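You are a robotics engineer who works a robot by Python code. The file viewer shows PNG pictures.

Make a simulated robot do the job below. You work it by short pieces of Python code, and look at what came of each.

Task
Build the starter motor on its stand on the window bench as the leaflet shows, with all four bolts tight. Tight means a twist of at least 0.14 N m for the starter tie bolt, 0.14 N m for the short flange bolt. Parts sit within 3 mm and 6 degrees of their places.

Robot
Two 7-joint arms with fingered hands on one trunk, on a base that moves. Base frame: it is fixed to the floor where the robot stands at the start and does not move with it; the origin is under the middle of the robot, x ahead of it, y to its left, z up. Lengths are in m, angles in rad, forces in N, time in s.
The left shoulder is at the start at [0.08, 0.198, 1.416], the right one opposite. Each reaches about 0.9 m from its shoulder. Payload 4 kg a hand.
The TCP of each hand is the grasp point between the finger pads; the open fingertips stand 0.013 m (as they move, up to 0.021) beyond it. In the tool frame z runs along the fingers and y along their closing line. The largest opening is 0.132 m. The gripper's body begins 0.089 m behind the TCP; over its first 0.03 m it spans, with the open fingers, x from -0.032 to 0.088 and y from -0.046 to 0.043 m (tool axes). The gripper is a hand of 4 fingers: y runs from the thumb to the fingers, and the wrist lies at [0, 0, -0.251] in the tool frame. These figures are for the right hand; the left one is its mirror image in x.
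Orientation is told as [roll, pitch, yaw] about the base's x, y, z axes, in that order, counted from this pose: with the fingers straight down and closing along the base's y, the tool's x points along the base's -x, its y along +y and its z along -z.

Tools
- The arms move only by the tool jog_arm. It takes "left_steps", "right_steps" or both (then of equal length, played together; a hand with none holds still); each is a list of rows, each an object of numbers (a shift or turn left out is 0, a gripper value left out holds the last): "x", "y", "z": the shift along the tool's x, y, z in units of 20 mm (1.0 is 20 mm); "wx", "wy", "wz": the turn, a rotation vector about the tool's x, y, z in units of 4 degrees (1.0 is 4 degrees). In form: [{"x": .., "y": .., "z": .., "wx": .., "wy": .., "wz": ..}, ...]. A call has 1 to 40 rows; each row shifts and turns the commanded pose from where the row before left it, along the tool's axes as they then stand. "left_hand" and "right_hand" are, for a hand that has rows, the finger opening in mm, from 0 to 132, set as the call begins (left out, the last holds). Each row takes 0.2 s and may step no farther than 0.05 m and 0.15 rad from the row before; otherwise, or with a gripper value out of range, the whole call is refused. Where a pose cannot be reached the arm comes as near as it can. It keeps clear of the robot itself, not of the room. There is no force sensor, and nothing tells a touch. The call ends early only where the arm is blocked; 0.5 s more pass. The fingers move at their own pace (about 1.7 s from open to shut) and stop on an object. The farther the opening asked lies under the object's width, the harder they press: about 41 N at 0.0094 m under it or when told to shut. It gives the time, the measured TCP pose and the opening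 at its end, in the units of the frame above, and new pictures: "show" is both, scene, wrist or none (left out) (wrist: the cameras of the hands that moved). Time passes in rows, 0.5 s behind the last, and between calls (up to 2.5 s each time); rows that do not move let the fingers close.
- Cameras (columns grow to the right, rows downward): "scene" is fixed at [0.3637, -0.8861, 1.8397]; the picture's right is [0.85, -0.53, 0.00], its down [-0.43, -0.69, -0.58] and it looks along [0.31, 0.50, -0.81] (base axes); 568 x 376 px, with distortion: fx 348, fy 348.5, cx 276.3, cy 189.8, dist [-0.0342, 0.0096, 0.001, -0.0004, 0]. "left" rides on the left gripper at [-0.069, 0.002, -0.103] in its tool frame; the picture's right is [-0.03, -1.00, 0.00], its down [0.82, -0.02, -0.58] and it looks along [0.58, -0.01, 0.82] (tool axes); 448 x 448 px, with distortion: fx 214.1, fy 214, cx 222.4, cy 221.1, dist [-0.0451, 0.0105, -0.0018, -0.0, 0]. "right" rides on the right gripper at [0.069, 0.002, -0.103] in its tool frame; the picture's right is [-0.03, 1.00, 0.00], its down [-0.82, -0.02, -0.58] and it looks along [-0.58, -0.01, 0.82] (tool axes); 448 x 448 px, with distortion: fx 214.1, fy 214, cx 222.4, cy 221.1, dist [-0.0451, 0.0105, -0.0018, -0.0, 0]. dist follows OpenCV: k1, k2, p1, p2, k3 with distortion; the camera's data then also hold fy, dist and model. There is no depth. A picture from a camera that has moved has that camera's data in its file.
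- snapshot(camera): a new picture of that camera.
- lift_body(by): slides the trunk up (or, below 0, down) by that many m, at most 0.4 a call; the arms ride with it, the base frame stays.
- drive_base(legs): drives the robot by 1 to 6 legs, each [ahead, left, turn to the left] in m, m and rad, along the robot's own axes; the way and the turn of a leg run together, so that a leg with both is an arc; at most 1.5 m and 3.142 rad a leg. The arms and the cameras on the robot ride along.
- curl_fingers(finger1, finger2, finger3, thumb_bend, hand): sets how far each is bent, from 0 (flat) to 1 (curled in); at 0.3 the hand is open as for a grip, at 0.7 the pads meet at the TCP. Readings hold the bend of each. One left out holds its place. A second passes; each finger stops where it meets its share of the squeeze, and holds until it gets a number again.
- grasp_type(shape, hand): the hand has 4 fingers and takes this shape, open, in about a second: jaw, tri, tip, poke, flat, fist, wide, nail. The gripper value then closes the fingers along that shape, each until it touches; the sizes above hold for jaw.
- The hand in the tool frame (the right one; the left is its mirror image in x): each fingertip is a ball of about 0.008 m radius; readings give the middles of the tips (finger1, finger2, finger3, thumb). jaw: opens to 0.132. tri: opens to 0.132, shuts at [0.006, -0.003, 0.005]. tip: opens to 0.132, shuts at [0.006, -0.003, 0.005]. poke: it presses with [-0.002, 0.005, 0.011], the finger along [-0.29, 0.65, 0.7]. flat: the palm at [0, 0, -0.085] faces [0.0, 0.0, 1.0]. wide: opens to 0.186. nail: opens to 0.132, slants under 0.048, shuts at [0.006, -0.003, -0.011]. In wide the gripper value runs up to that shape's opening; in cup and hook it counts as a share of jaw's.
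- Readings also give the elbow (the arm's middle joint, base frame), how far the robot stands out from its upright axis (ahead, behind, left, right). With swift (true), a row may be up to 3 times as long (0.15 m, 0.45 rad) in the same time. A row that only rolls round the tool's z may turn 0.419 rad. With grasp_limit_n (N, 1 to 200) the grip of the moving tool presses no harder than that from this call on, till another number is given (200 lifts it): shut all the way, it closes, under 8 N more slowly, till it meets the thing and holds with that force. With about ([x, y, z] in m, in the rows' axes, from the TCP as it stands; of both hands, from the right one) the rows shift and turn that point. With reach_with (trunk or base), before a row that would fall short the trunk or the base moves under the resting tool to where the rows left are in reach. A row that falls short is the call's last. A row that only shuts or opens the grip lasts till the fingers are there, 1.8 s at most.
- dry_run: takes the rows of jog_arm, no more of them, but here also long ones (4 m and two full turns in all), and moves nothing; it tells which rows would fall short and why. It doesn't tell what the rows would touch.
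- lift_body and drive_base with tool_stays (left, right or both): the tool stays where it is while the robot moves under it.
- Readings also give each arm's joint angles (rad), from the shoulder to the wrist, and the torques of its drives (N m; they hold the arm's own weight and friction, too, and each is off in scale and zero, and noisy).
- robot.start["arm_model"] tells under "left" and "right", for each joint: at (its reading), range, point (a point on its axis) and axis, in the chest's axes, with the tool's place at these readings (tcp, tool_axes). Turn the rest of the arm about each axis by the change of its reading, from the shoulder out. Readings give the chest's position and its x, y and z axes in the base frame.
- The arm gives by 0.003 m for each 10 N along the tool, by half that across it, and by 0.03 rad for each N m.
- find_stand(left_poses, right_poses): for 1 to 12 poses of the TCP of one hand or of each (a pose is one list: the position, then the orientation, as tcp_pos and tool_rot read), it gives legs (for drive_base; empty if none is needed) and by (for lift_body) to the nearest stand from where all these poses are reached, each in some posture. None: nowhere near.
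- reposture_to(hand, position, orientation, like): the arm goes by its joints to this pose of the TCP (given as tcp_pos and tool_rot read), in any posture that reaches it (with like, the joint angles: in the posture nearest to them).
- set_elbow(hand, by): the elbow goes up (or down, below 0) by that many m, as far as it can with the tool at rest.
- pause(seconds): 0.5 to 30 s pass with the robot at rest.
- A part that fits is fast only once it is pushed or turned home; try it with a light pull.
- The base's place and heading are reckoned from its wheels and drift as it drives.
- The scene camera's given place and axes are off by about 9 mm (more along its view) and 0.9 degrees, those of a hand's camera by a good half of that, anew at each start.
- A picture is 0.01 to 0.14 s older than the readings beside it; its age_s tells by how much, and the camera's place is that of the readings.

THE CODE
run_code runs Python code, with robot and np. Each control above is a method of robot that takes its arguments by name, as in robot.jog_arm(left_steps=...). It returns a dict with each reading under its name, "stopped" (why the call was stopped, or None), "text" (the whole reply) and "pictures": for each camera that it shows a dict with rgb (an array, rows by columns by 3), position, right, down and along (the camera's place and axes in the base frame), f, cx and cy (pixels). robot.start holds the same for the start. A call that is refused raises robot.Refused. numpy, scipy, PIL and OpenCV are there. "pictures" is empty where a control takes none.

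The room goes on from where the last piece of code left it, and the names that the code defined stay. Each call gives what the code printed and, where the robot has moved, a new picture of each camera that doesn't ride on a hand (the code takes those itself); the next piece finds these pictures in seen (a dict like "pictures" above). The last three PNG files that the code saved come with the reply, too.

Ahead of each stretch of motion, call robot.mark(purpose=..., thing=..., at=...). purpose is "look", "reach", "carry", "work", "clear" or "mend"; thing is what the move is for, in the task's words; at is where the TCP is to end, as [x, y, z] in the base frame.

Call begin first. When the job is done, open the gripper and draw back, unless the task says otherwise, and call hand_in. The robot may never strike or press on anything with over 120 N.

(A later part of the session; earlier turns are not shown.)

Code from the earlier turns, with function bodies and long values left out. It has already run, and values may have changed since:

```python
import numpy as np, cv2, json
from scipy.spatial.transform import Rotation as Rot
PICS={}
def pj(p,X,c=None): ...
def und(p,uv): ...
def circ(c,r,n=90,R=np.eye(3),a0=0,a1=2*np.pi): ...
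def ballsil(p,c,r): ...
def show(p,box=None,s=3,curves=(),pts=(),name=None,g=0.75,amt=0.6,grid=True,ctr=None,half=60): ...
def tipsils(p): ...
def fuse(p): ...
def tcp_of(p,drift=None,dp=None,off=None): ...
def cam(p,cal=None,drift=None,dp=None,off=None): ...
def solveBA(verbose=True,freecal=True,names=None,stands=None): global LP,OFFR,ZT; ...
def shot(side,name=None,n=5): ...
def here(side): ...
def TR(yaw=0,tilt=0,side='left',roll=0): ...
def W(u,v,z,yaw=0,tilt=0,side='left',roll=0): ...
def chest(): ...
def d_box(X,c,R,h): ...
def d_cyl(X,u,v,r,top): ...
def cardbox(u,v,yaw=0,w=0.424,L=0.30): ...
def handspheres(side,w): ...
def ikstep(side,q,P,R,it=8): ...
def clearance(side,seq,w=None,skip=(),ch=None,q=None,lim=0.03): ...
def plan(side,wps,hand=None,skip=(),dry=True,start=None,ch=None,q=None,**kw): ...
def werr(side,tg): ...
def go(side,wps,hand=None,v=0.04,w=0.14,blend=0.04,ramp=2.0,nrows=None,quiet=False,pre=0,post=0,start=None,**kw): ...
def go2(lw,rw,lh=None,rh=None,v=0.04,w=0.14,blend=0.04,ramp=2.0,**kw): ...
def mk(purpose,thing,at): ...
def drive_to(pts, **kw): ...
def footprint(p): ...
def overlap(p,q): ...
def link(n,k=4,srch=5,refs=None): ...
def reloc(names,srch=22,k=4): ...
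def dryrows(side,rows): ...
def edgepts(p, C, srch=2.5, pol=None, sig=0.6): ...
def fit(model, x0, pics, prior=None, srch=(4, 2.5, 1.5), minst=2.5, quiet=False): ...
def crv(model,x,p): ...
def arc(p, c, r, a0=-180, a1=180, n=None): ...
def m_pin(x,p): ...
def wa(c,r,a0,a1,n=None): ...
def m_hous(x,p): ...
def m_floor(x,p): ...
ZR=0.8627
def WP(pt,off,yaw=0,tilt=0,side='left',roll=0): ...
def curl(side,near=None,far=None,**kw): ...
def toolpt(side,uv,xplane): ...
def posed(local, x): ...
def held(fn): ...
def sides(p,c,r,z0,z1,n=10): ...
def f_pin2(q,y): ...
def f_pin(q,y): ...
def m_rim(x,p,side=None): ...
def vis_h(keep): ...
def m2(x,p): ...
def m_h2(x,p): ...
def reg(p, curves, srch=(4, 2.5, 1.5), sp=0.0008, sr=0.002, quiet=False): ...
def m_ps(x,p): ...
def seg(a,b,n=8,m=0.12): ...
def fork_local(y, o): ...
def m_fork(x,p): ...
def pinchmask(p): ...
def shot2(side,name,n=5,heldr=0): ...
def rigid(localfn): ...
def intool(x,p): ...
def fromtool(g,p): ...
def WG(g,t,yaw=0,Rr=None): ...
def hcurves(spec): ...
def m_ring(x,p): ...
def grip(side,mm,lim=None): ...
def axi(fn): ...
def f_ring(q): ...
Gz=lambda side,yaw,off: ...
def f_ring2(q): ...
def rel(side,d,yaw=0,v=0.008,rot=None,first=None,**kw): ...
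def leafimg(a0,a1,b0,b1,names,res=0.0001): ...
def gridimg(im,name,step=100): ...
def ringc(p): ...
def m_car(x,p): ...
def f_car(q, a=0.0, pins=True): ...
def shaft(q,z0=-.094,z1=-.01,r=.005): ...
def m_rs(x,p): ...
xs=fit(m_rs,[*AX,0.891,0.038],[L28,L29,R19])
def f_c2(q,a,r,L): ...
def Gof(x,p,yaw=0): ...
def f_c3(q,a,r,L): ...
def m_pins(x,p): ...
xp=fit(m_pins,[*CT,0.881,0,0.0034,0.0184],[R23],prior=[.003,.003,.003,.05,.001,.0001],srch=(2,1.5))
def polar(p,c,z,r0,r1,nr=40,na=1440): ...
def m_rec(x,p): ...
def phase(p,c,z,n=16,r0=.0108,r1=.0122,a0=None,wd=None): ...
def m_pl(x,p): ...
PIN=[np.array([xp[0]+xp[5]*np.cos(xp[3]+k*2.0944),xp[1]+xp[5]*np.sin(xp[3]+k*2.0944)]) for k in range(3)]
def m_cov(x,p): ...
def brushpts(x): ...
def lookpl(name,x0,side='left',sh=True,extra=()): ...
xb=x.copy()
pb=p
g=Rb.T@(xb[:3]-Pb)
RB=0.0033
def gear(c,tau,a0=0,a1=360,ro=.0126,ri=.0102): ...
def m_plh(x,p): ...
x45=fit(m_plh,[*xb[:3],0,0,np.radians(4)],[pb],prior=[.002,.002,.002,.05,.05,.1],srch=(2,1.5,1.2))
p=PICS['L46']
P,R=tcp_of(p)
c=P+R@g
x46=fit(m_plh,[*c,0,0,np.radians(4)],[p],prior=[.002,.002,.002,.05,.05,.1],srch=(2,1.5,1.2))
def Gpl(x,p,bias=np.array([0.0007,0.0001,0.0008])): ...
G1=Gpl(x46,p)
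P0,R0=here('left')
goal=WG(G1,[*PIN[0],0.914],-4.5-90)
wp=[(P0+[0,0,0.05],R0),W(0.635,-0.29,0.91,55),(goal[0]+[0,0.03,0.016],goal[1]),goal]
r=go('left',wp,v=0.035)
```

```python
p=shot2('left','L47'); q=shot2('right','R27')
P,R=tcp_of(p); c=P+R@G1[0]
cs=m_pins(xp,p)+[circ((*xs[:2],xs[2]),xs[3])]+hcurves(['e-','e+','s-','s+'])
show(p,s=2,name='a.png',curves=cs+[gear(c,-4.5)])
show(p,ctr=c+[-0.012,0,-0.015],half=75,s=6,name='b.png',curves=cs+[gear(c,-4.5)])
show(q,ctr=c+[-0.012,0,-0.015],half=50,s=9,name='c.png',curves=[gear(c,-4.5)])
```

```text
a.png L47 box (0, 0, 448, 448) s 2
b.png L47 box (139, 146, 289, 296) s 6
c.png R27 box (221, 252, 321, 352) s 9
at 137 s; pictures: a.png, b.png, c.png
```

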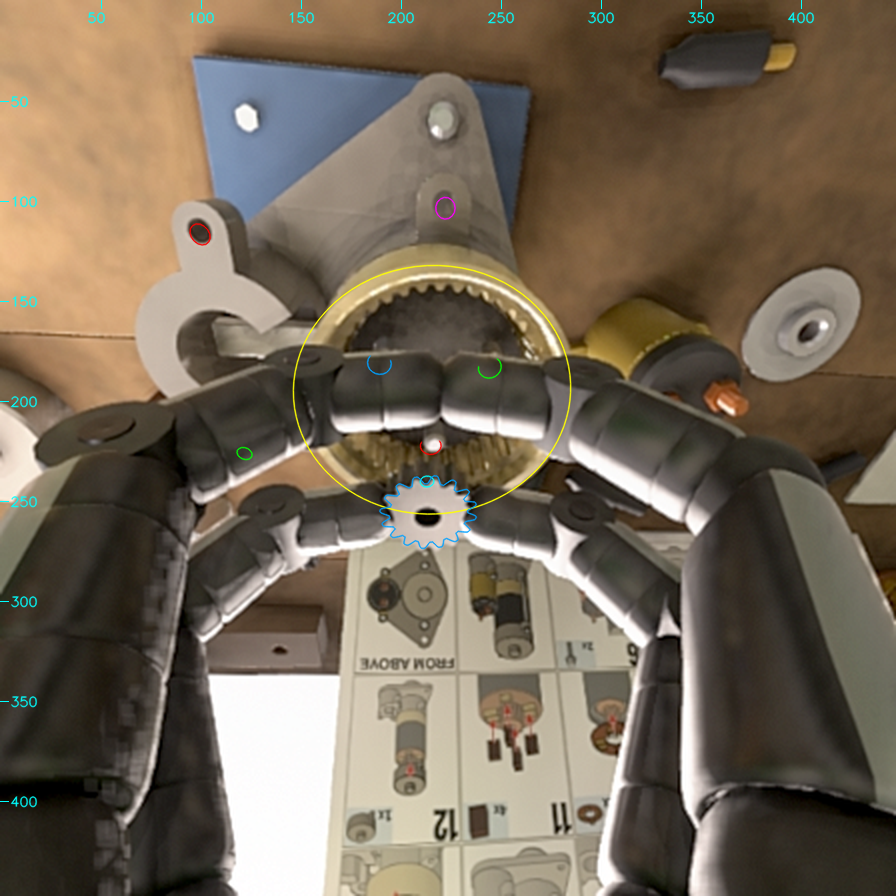

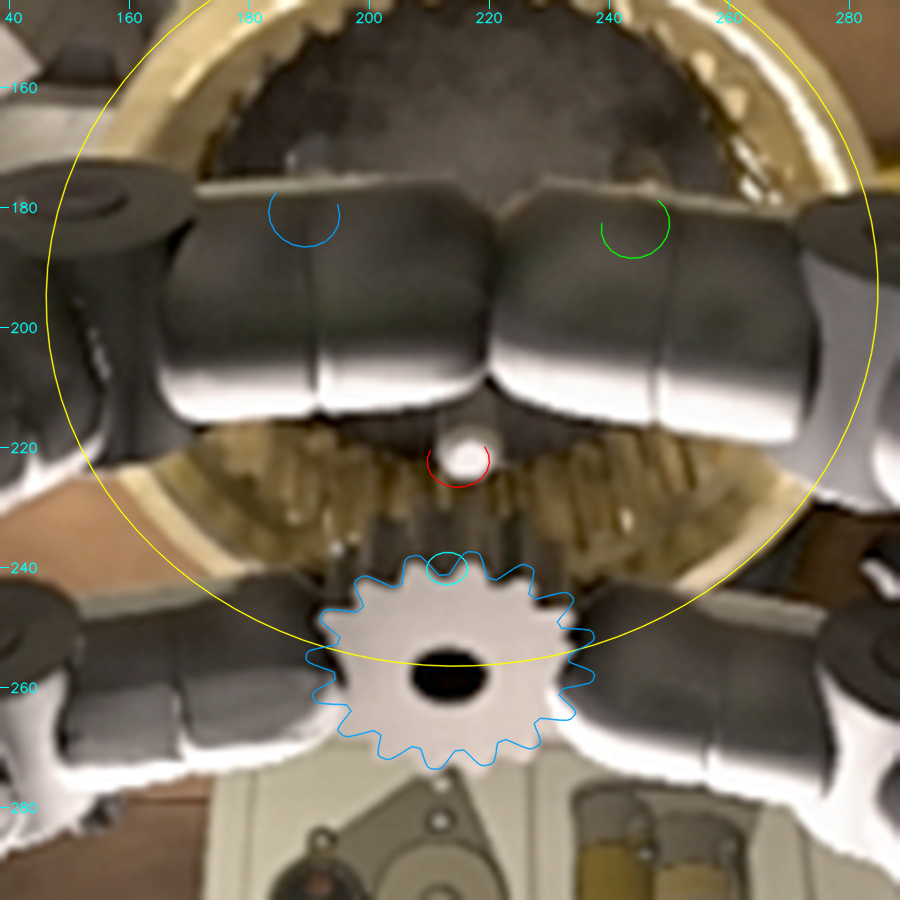

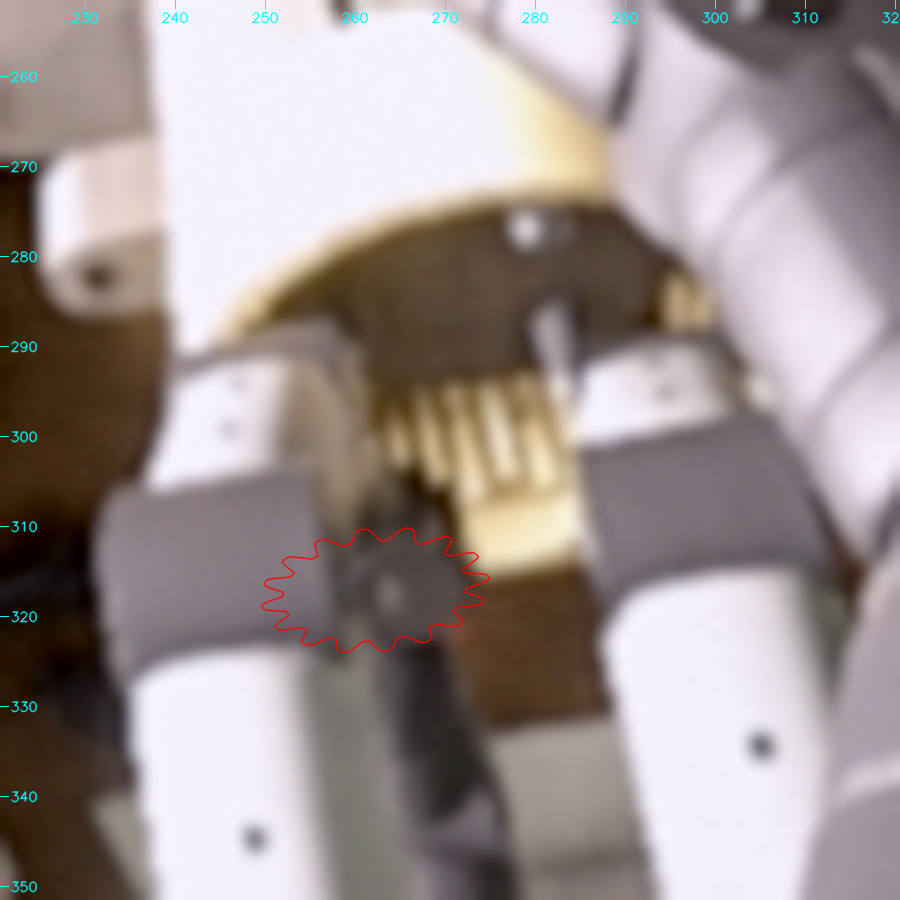

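```python
p=PICS['L47']
def ringreg(p,a0=-62,a1=62,extra=('e-','s-')):
    cs=[arc(p,(*xs[:2],xs[2]),xs[3],a0,a1)]+hcurves(list(extra))
    return cs
print(link('L47')); solveBA(1,False,['L47'],[])
p35=PICS['L35']; print(link('L35')); solveBA(1,False,['L35'],[])
reg(p35,[arc(p35,(*xs[:2],xs[2]),xs[3],40,130),arc(p35,(*xs[:2],xs[2]),xs[3],-130,-40)]+hcurves(['s-','s+']))
xp2=fit(m_pins,xp,[p35],prior=[.002,.002,.0002,.1,.001,.001])
P,R=tcp_of(p); c=P+R@G1[0]
x47=fit(m_plh,[*c,0,0,np.radians(-4.5)],[p],prior=[.002,.002,.002,.05,.05,.1],srch=(2,1.5,1.2)); print(np.degrees(x47[3:]),Gpl(x47,p)[0],G1[0])
cs=m_pins(xp,p)+[circ((*xs[:2],xs[2]),xs[3])]+hcurves(['e-','s-'])
show(p,box=(170,200,260,290),s=10,name='b.png',curves=m_plh(x47,p)+cs)
show(p,box=(80,90,300,230),s=5,name='a.png',curves=cs)
show(p35,box=(130,110,300,250),s=6,name='c.png',curves=m_pins(xp,p35)+[circ((*xs[:2],xs[2]),xs[3])]+hcurves(['e-','s-','s+']))
```

```text
[('L19', 14, [1.0, 0.9]), ('R1', 48, [0.9, 0.2]), ('L1', 48, [1.1, 0.3]), ('L28', 47, [1.1, 0.3])]
L47 [ 0.6  0.7  0.3 -1.5 -1.3 -1.7]
[('R1', 60, [0.2, 0.7]), ('L47', 58, [0.2, 0.4]), ('L1', 53, [0.3, 0.4]), ('L24', 43, [0.3, 0.3])]
L35 [ 0.2  0.5 -0.4 -0.2  0.1 -0.6]
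reg L35 [-0.3  0.4  0.5 -0.1 -0.1  0.4] rms px 0.49 55
fit [ 642.2 -474.6  881.1   16.     3.3   18.6] +- [0.19 0.1  0.2  6.54 0.1  0.11] rms px 0.19 n 42
fit [ 662.4 -477.3  914.5   45.1   -7.9 -129.5] +- [0.37 0.06 0.43 9.02 8.64 3.9 ] rms px 0.35 n 229
[ 2.5813 -0.4531 -7.4209] [ 0.0186  0.0007 -0.0127] [ 0.018   0.0003 -0.0124]
b.png L47 box (170, 200, 260, 290) s 10
a.png L47 box (80, 90, 300, 230) s 5
c.png L35 box (130, 110, 300, 250) s 6
at 137 s; pictures: b.png, a.png, c.png
```

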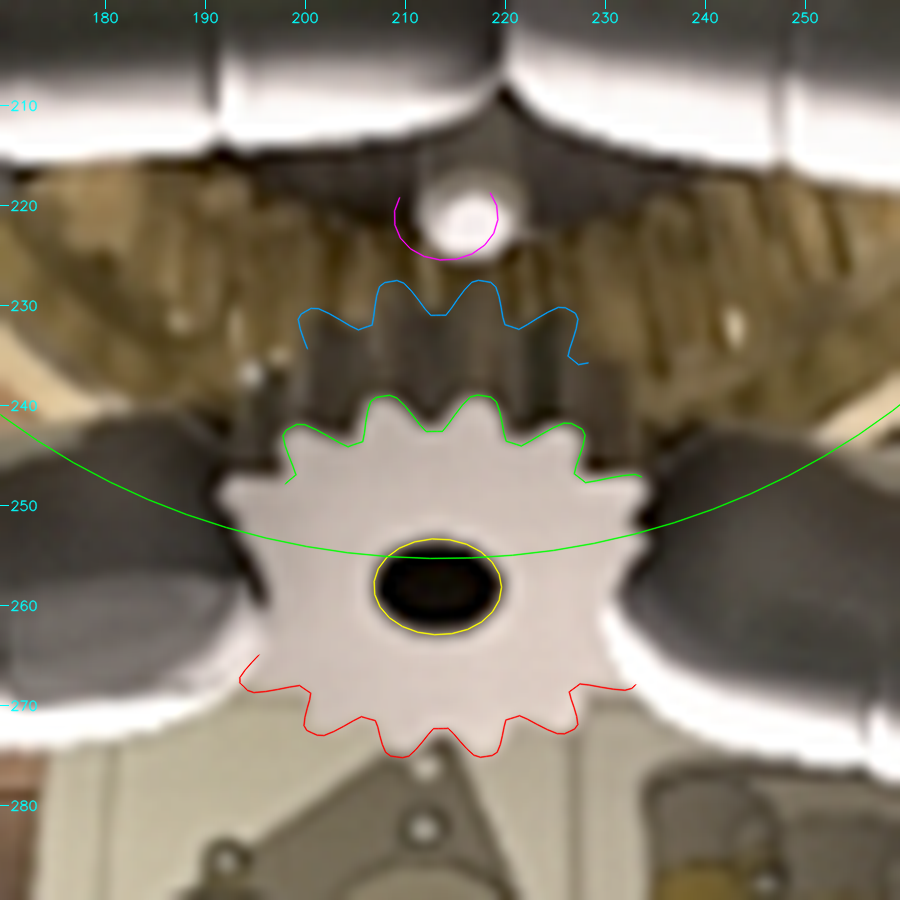

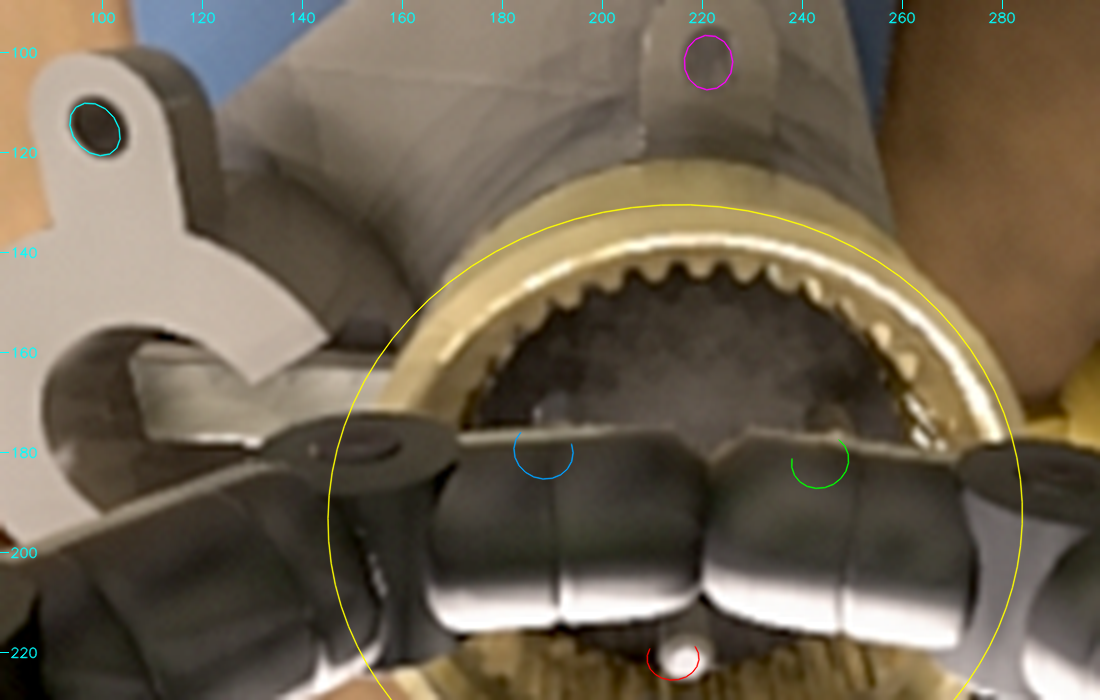

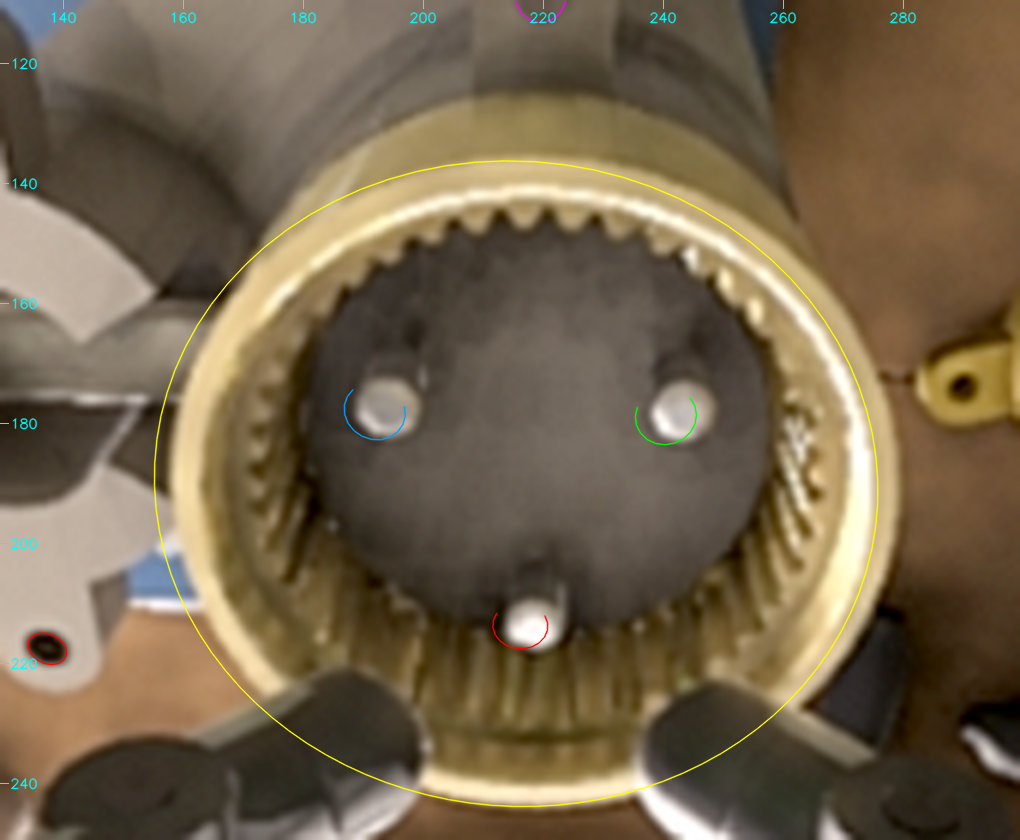

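```python
p35['dp'][:]=0; link('L35'); solveBA(1,False,['L35'],[])
reg(p35,hcurves(['s-','s+',('rs',100,230),('rso',200,330)]))
def m_rsL(x,p): return [arc(p,x[:3],x[3],50,125),arc(p,x[:3],x[3],-125,-50),arc(p,x[:3],x[3],163,197)]
xs0=xs.copy(); xsL=fit(m_rsL,xs+[0,0.0015,0,0],[p35],prior=[.002,.002,.0003,.0005],srch=(2.5,2,1.5))
xpL=fit(m_pins,xp2,[p35],prior=[.002,.002,.0002,.1,.001,.001],srch=(2,1.5))
PIN=[np.array([xpL[0]+xpL[5]*np.cos(xpL[3]+k*2.0944),xpL[1]+xpL[5]*np.sin(xpL[3]+k*2.0944)]) for k in range(3)]; print(PIN)
def m_pin1(x,p): return [arc(p,(x[0],x[1],xpL[2]),0.0033,50,310,16)]
pa=fit(m_pin1,PIN[0],[p],srch=(2,1.5))
r47=fit(lambda x,p:[arc(p,(*x,xsL[2]),xsL[3],48,72),arc(p,(*x,xsL[2]),xsL[3],-72,-48),arc(p,(*x,xsL[2]),xsL[3],122,140),arc(p,(*x,xsL[2]),xsL[3],-140,-122)],xsL[:2],[p],srch=(2,1.5))
cs=m_pin1(pa,p)+[circ((*r47,xsL[2]),xsL[3])]+hcurves(['e-','s-'])
show(p,box=(130,110,300,270),s=6,name='a.png',curves=cs)
show(p35,box=(130,110,300,250),s=6,name='c.png',curves=m_pins(xpL,p35)+[circ(xsL[:3],xsL[3])]+hcurves(['e-','s-','s+']))
```

```text
L35 [ 0.2  0.5 -0.4 -0.2  0.1 -0.6]
reg L35 [ 0.5  0.1 -0.2  0.2  0.1  0.2] rms px 0.28 74
fit [ 642.7 -474.7  891.4   38.2] +- [0.23 0.1  0.29 0.12] rms px 0.12 n 32
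fit [ 642.6 -475.   881.1   16.4    3.2   18.5] +- [0.19 0.1  0.2  6.46 0.1  0.11] rms px 0.19 n 42
[array([ 0.6611, -0.4747]), array([ 0.6331, -0.4591]), array([ 0.6336, -0.4911])]
fit [ 660.6 -474.5] +- [0.22 0.19] rms px 0.26 n 14
fit [ 642.4 -474.4] +- [0.16 0.13] rms px 0.3 n 27
a.png L47 box (130, 110, 300, 270) s 6
c.png L35 box (130, 110, 300, 250) s 6
at 137 s; pictures: a.png, c.png
```

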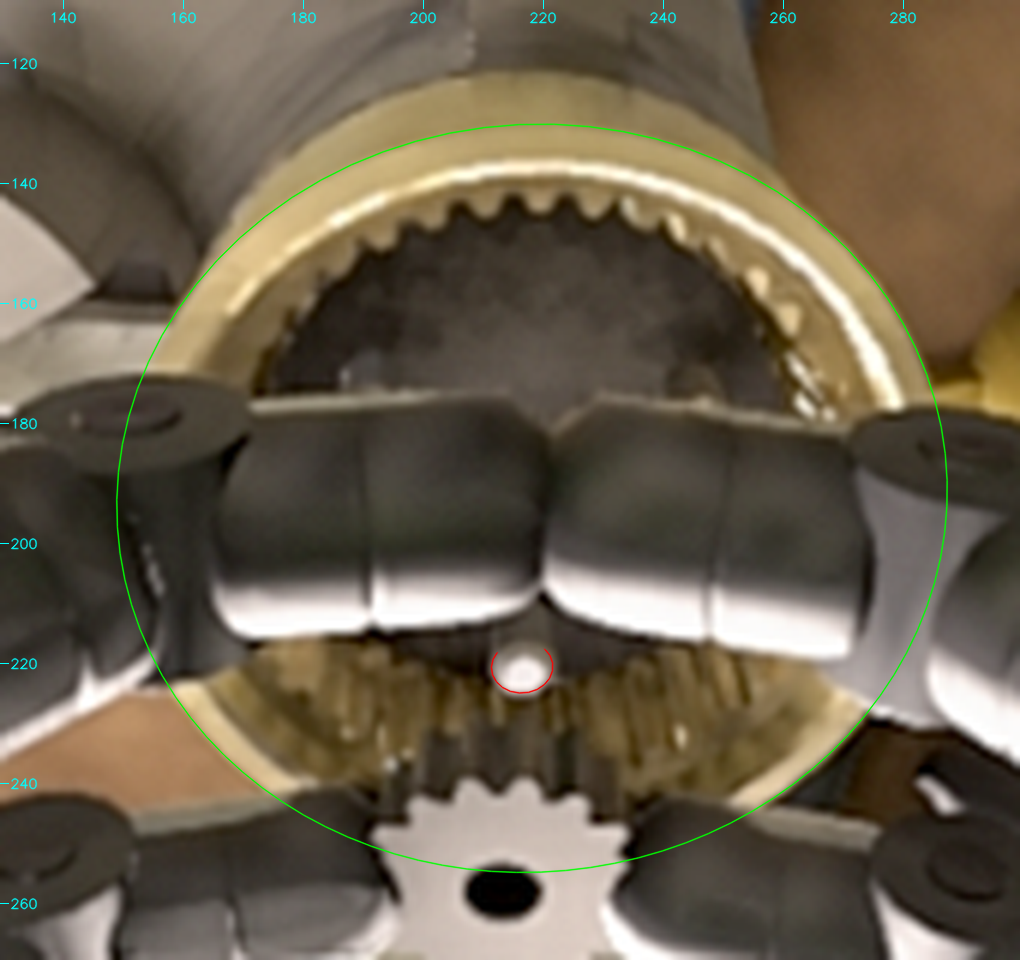

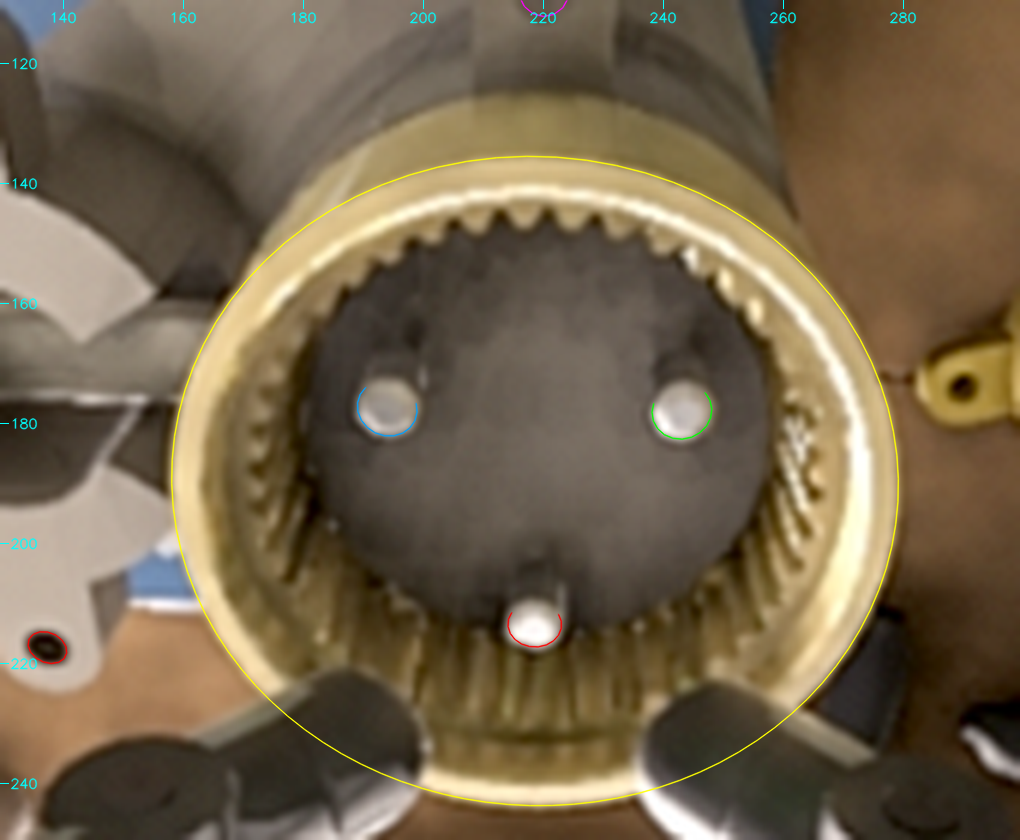

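```python
def ontoolx(p,uv,xx):
    P,R=tcp_of(p); o,Q=cam(p); d=R.T@Q@und(p,np.array(uv,float))[0]; o=R.T@(o-P); return o+d*(xx-o[0])/d[0]
p=PICS['L43']
a=ontoolx(p,(264,272.5),0.024); b=ontoolx(p,(289,280.5),0.024); print(a,b,np.degrees(np.arctan2(a[2]-b[2],abs(a[1]-b[1]))))
a=ontoolx(p,(272,243.5),0.013); b=ontoolx(p,(296,250),0.013); print(a,b,np.degrees(np.arctan2(a[2]-b[2],abs(a[1]-b[1]))))
print([ontoolx(p,(310.5,258),xx) for xx in (0.006,0.008,0.01)], p['tips'][2])
p=PICS['L47']
print([ontoolx(p,(295.5,255),xx) for xx in (0.006,0.008,0.01)], p['tips'][2])
print([ontoolx(p,(134,250),xx) for xx in (0.006,0.008,0.01)], p['tips'][1])
show(p,box=(110,220,320,300),s=6,name='a.png',curves=tipsils(p))
```

```text
[ 0.024  -0.0261 -0.0172] [ 0.024  -0.0381 -0.0223] 23.031398303110443
[ 0.013  -0.0305 -0.0066] [ 0.013  -0.0421 -0.0114] 22.3030461228792
[array([ 0.006 , -0.0435, -0.0242]), array([ 0.008 , -0.0448, -0.0222]), array([ 0.01  , -0.046 , -0.0202])] [ 0.0183 -0.0252 -0.0112]
[array([ 0.006 , -0.0371, -0.0224]), array([ 0.008 , -0.0382, -0.0203]), array([ 0.01  , -0.0392, -0.0183])] [ 0.0176 -0.0158 -0.0117]
[array([ 0.006 ,  0.0364, -0.0215]), array([ 0.008 ,  0.0375, -0.0194]), array([ 0.01  ,  0.0387, -0.0173])] [ 0.0173  0.0168 -0.0108]
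a.png L47 box (110, 220, 320, 300) s 6
at 137 s; pictures: a.png
```

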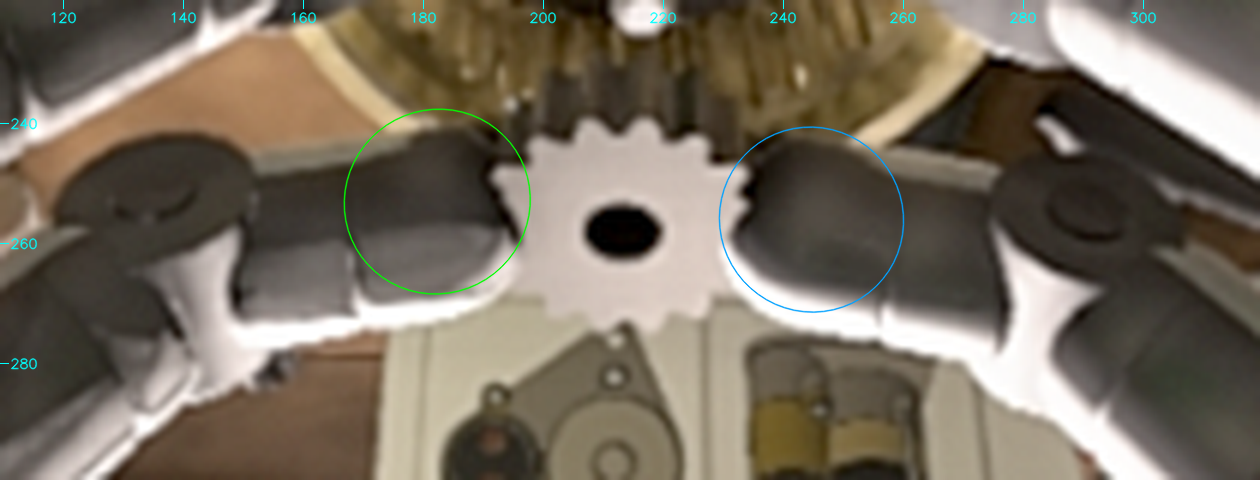

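```python
p=PICS['L47']; P,R=tcp_of(p)
g,Rg=Gof(x47,p,x47[5]); g=np.array([0.0183,0.0007,-0.0128]); G1=(g,Rg)
goal=WG(G1,[0.6607,-0.4744,0.8965+0.003],-4.5)
print(goal[0]-P,Rot.from_matrix(goal[1]@R.T).as_rotvec(degrees=True))
d=goal[0]-P
r=rel('left',d,rot=Rot.from_matrix(goal[1]@R.T).as_rotvec(),first=[d[0],d[1],-0.003],v=0.007); print(r['left_fingertips'])
```

```text
[-0.0021  0.0015 -0.0141] [-2.5923  0.3872  2.9204]
left 5 rows; at [ 0.6411 -0.4749  0.8887] err mm [-0.7  0.4  1. ] deg [ 0.09  0.15 -0.07] grip 0.0052 q [-0.848, -0.035, 0.244, 1.632, 2.267, 2.403, 1.613] t 138.2
[[-0.0183, 0.0038, -0.0109], [0.0173, 0.0168, -0.0108], [0.0176, -0.0158, -0.0117], [-0.0178, -0.0079, -0.0112]]
at 138 s; pictures: scene
```

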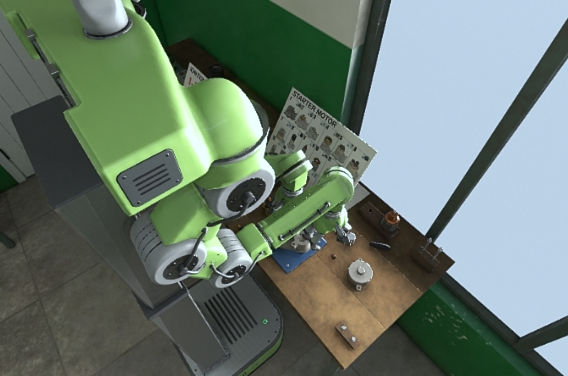

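```python
def lookring(name,G,tau,sh=True,wins=((48,72),(-72,-48))):
    p=shot2('left',name); link(name); solveBA(1,False,[name],[])
    P,R=tcp_of(p); c=P+R@G[0]
    x=fit(m_plh,[*c,0,0,np.radians(tau)],[p],prior=[.002,.002,.002,.05,.05,.1],srch=(2,1.5,1.2)); print('tilt/tau',np.degrees(x[3:]),'in tool',Gpl(x,p)[0],'tips',p['tips'][1:3])
    rr=fit(lambda x,p:[arc(p,(*x,xsL[2]),xsL[3],a,b) for a,b in wins],xsL[:2],[p],srch=(2,1.5))
    if sh: show(p,box=(120,110,310,290),s=5,name='a.png',curves=[circ((*rr,xsL[2]),xsL[3])]+m_plh(x,p)+hcurves(['e-','s-','e+','s+']))
    print('tcp',P,'ring',rr,'planet rel ring (G)',c[:2]-rr,c[2],'(fit)',x[:2]-rr,x[2])
    return p,x,rr
p,x,rr=lookring('L48',G1,-4.5,wins=((35,62),(-62,-35),(118,135),(-135,-118)))
print('pin rel ring',PIN[0]-xsL[:2],pa-r47)
```

```text
L48 [-0.3 -0.  -0.4 -0.7 -0.   0.4]
fit [ 659.7 -473.9  900.6    5.8   14.6  -58.6] +- [ 0.43  0.06  0.5  11.02  9.26  5.25] rms px 0.36 n 223
tilt/tau [ 0.3311  0.8345 -3.355 ] in tool [ 0.0189  0.0007 -0.0125] tips [[ 0.0173  0.0168 -0.0108]
 [ 0.0176 -0.0158 -0.0117]]
fit [ 643.1 -475.2] +- [0.21 0.22] rms px 0.51 n 15
a.png L48 box (120, 110, 310, 290) s 5
tcp [ 0.6408 -0.4749  0.8883] ring [ 0.6431 -0.4752] planet rel ring (G) [0.0167 0.0012] 0.9000833837548722 (fit) [0.0166 0.0013] 0.9005737714007652
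pin rel ring [0.0183 0.0001] [ 0.0182 -0.0001]
at 138 s; pictures: a.png
```

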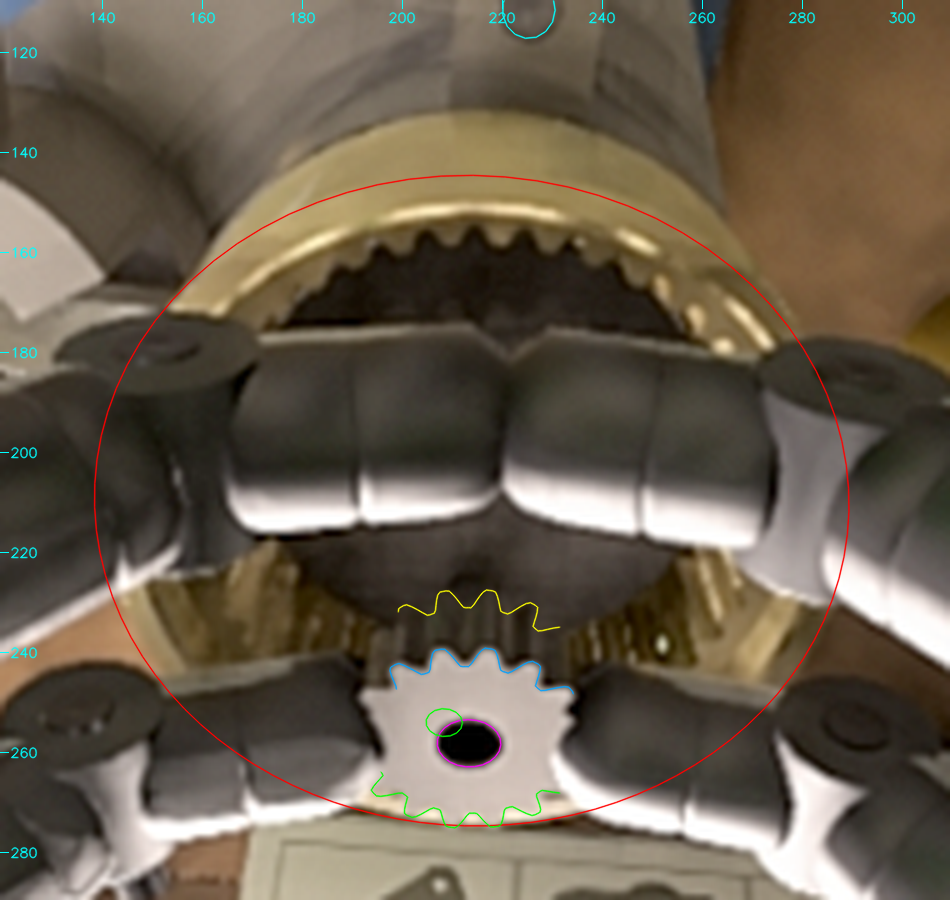

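```python
def fingmask(p,pad=1.5):
    # silhouettes of the fingers in the nail or jaw shape, roughly
    P,R=tcp_of(p); M=np.zeros(p['rgb'].shape[:2],np.uint8); o=cam(p)[0]
    for t in p['tips']:
        s=np.sign(t[1]); nail=t[2]<-0.004; sl=np.radians(67 if nail else 43)
        k=t+0.0235*np.array([0,s*np.sin(sl),-np.cos(sl)]); k2=k+0.034*np.array([0,s*0.6,-0.8]); k3=np.array([t[0],s*0.04,-0.085])
        for a,b,ra,rb in ((t,k,.008,.009),(k,k,.0135,.0135),(k,k2,.010,.012),(k2,k3,.014,.014)):
            for f in np.linspace(0,1,8):
                c=P+R@(a+(b-a)*f); uv=ballsil(p,c,ra+(rb-ra)*f+pad*1e-3); uv=uv if uv.shape[1]==2 else pj(p,uv)
                cv2.fillConvexPoly(M,np.round(np.clip(uv,-2000,2000)).astype(np.int32),255)
    return M
def vis(p,C,M):
    uv=pj(p,C); i=np.clip(np.round(uv).astype(int),0,447); return (C,(M[i[:,1],i[:,0]]==0)*1.0)
def regring(p,held=None,extra=('e-','s-','s+','e+')):
    M=fingmask(p)
    if held is not None:
        for dz in (0,-0.005,-0.01): cv2.fillConvexPoly(M,np.round(pj(p,circ(held+[0,0,dz],0.014))).astype(np.int32),255)
    cs=[vis(p,arc(p,xsL[:3],xsL[3],-180,180,180),M),vis(p,arc(p,(*xsL[:2],ZR),xsL[3],-35,35,30),M)]+[vis(p,c,M) for c in hcurves(list(extra))]
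    reg(p,cs,srch=(2.5,2,1.5)); return cs
for n,ex in (('L47',('e-','s-')),('L48',('e-','s-'))):
    p=PICS[n]; P,R=tcp_of(p); cs=regring(p,P+R@G1[0],ex); P,R=tcp_of(p); print(n,P,P+R@G1[0])
    if n=='L47': pa=fit(m_pin1,PIN[0],[p],srch=(2,1.5))
show(p,box=(60,90,310,290),s=4,name='a.png',curves=crv(lambda x,p:cs,0,p)); print(PIN[0])
```

```text
reg L47 [ 0.9  0.4  0.1  0.5 -0.2 -0.6] rms px 0.3 119
L47 [ 0.6441 -0.4771  0.9015] [ 0.663  -0.4777  0.9135]
fit [ 660.7 -474.8] +- [0.22 0.19] rms px 0.26 n 14
reg L48 [-0.2 -0.1 -0.2  0.3 -0.2 -0.6] rms px 0.38 104
L48 [ 0.6409 -0.475   0.8885] [ 0.6598 -0.4741  0.9003]
a.png L48 box (60, 90, 310, 290) s 4
[ 0.6611 -0.4747]
at 138 s; pictures: a.png
```

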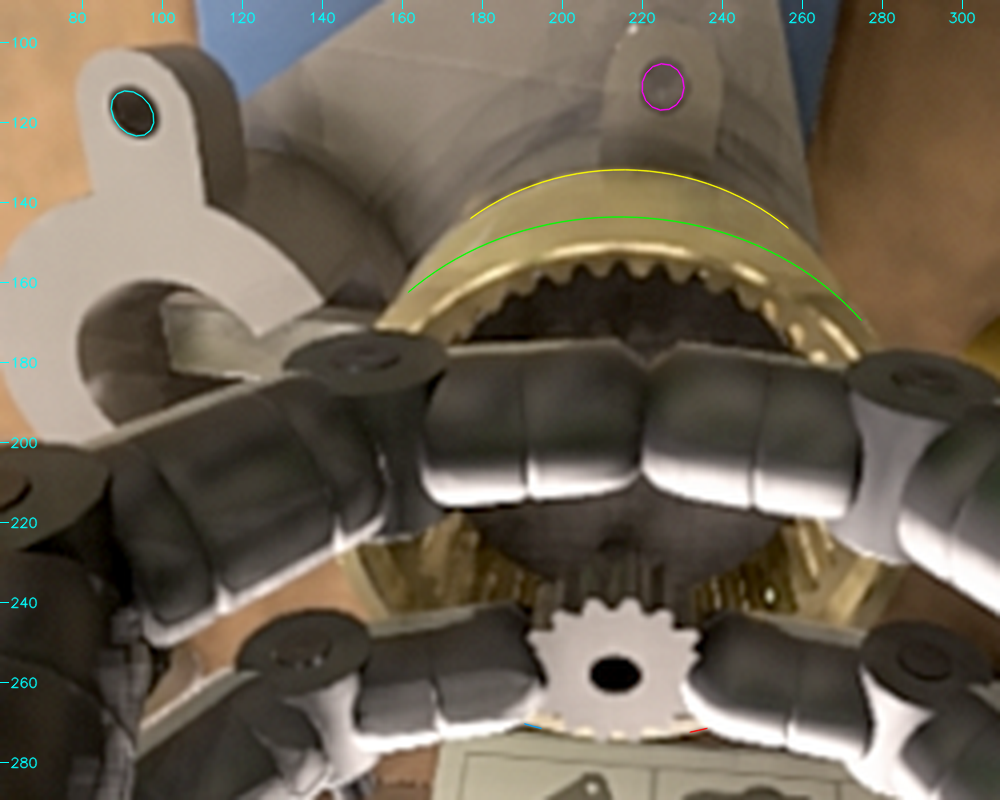

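```python
r=rel('left',[0.0009,-0.0007,-0.0035],first=[0.0009,-0.0007,-0.001],v=0.003); print(r['left_fingertips'])
```

```text
left 4 rows; at [ 0.6408 -0.4755  0.8849] err mm [-0.9  0.1 -0.1] deg [-0.11 -0.1  -0.07] grip 0.0053 q [-0.846, -0.033, 0.236, 1.628, 2.283, 2.382, 1.625] t 139.3
[[-0.0183, 0.0038, -0.0109], [0.0181, 0.0172, -0.0123], [0.0176, -0.0158, -0.0117], [-0.0178, -0.0079, -0.0112]]
at 139 s; pictures: scene
```

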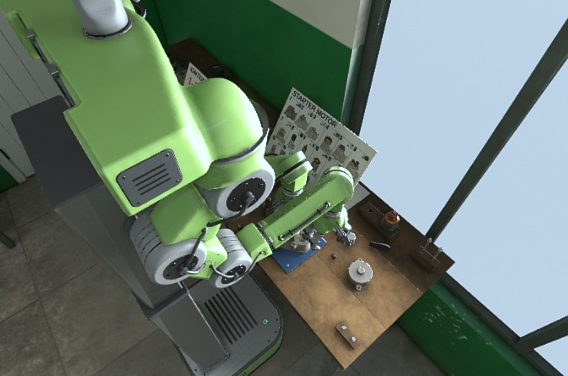

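```python
def lookring(name,G,tau,ex=('e-','s-'),sh=True):
    p=shot2('left',name); link(name); solveBA(1,False,[name],[])
    P,R=tcp_of(p); cs=regring(p,P+R@G[0],ex); P,R=tcp_of(p); c=P+R@G[0]
    x=fit(m_plh,[*c,0,0,np.radians(tau)],[p],prior=[.002,.002,.002,.05,.05,.1],srch=(2,1.5,1.2)); print('tilt/tau',np.degrees(x[3:]),'in tool',Gpl(x,p)[0],'tips',p['tips'][1:3])
    if sh: show(p,box=(120,110,310,290),s=5,name='a.png',curves=[circ(xsL[:3],xsL[3])]+m_plh(x,p)+hcurves(['e-','s-','e+','s+']))
    print('tcp',P,'planet (G)',c)
    return p,x
p,x=lookring('L49',G1,-4.5)
```

```text
L49 [-0.   0.4  0.1  0.8  0.4  1.1]
reg L49 [ 0.1  0.3  0.3  0.3 -0.3 -0.5] rms px 0.35 124
fit [ 658.8 -474.3  898.7   15.9   14.6  -55.9] +- [ 0.46  0.06  0.53 10.42  9.24  4.39] rms px 0.35 n 217
tilt/tau [ 0.9104  0.8362 -3.2027] in tool [ 0.0178  0.0006 -0.0136] tips [[ 0.0181  0.0172 -0.0123]
 [ 0.0176 -0.0158 -0.0117]]
a.png L49 box (120, 110, 310, 290) s 5
tcp [ 0.6409 -0.4752  0.8852] planet (G) [ 0.6599 -0.4744  0.897 ]
at 139 s; pictures: a.png
```

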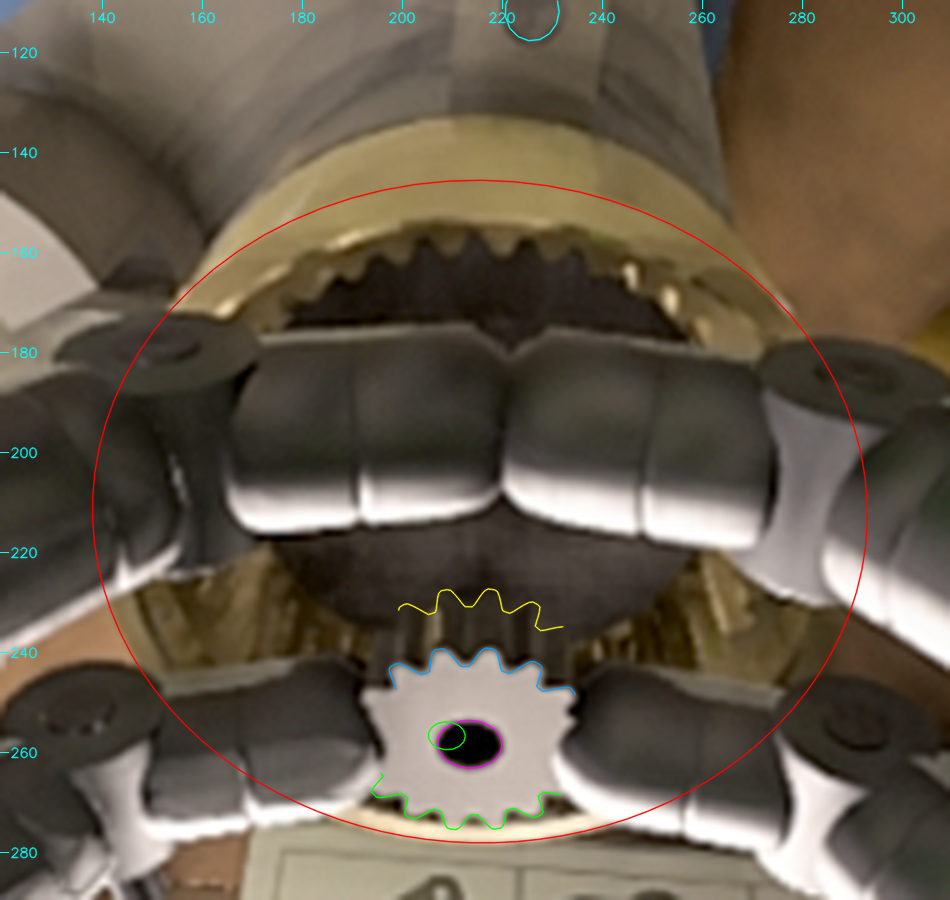

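```python
r=rel('left',[0.0011,-0.0003,0.0006],v=0.003); print(r['left_fingertips'])
```

```text
left 2 rows; at [ 0.6415 -0.4754  0.8862] err mm [-0.5  0.1  0.4] deg [0.12 0.1  0.19] grip 0.0053 q [-0.846, -0.03, 0.236, 1.625, 2.281, 2.384, 1.623] t 139.8
[[-0.0183, 0.0038, -0.0109], [0.0181, 0.0172, -0.0123], [0.0176, -0.0158, -0.0117], [-0.0178, -0.0079, -0.0112]]
at 140 s; pictures: scene
```

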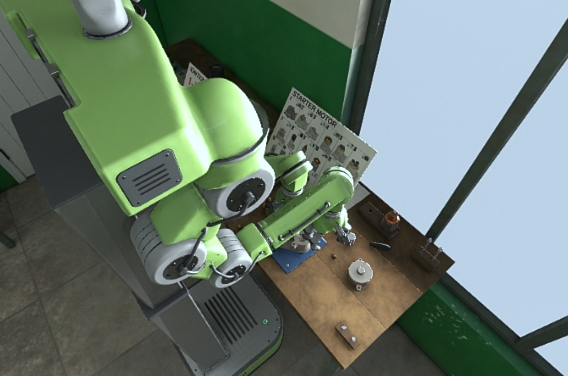

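```python
p,x=lookring('L50',G1,-4.5)
```

```text
L50 [ 0.2 -0.3 -0.7 -0.9 -0.6 -1.8]
reg L50 [ 0.1 -0.3 -0.4  0.1 -0.3 -0.1] rms px 0.36 110
fit [ 658.6 -474.9  900.2   19.    13.5  -53.7] +- [ 0.44  0.06  0.51 10.71  9.59  4.66] rms px 0.39 n 221
tilt/tau [ 1.0895  0.7736 -3.0791] in tool [ 0.017   0.0006 -0.0146] tips [[ 0.0181  0.0172 -0.0123]
 [ 0.0176 -0.0158 -0.0117]]
a.png L50 box (120, 110, 310, 290) s 5
tcp [ 0.6416 -0.4758  0.8857] planet (G) [ 0.6605 -0.4749  0.8975]
at 140 s; pictures: a.png
```

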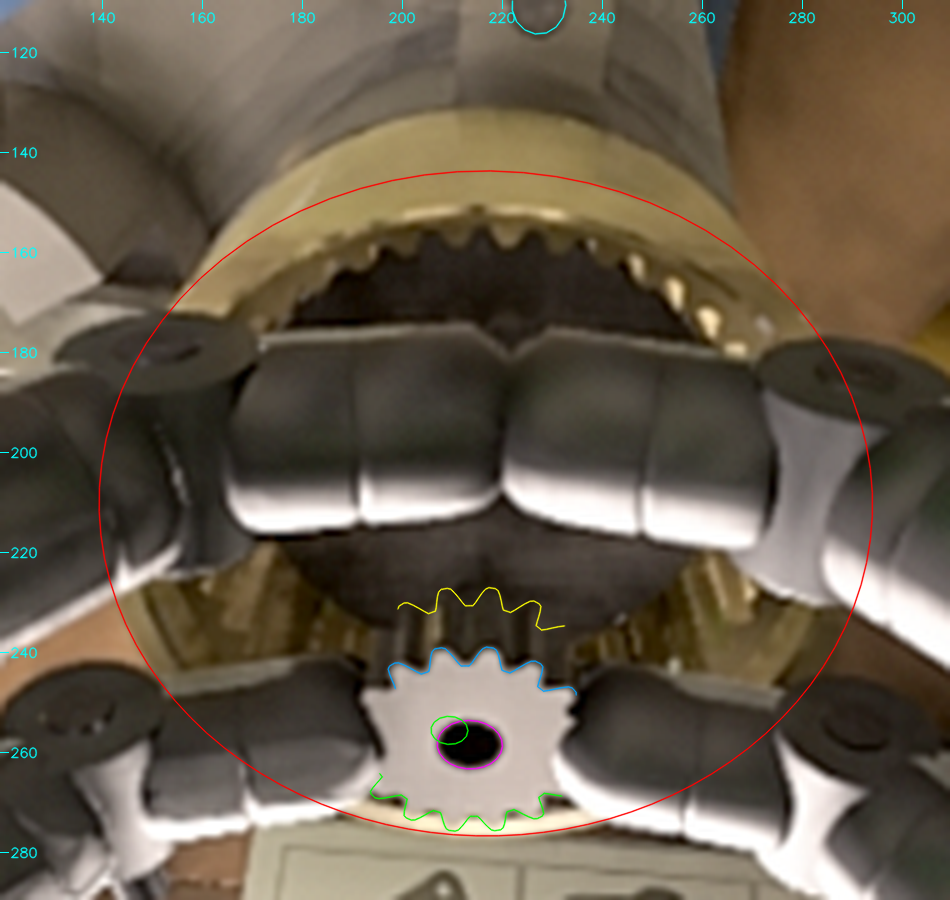

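```python
r=grip('left',26)
```

```text
left tips [[-0.0183, 0.0204, -0.0109], [0.0176, 0.0216, -0.0112], [0.0181, -0.0208, -0.0114], [-0.0174, -0.0213, -0.0103]] bend [0.68, 0.68, 0.67, 0.52] grip 0.0259 t 141.0
at 141 s; pictures: scene
```

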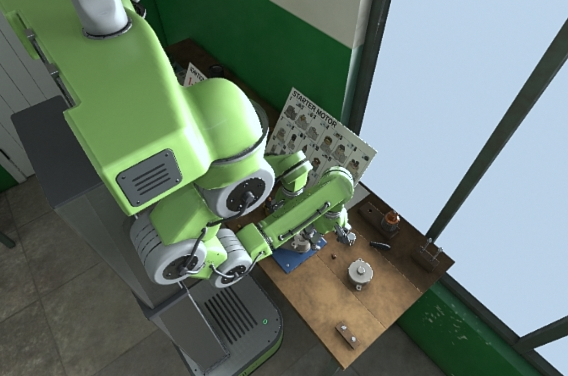

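```python
p=shot2('left','L51'); p['dp']=PICS['L50']['dp'].copy(); q=shot2('right','R28')
c=np.array([*PIN[0],0.880])
show(p,box=(120,130,310,290),s=5,name='a.png',g=0.5,curves=[gear(c,-4.5)])
show(q,ctr=c+[-0.012,0,0],half=50,s=9,name='c.png')
```

```text
a.png L51 box (120, 130, 310, 290) s 5
c.png R28 box (219, 239, 319, 339) s 9
at 141 s; pictures: a.png, c.png
```

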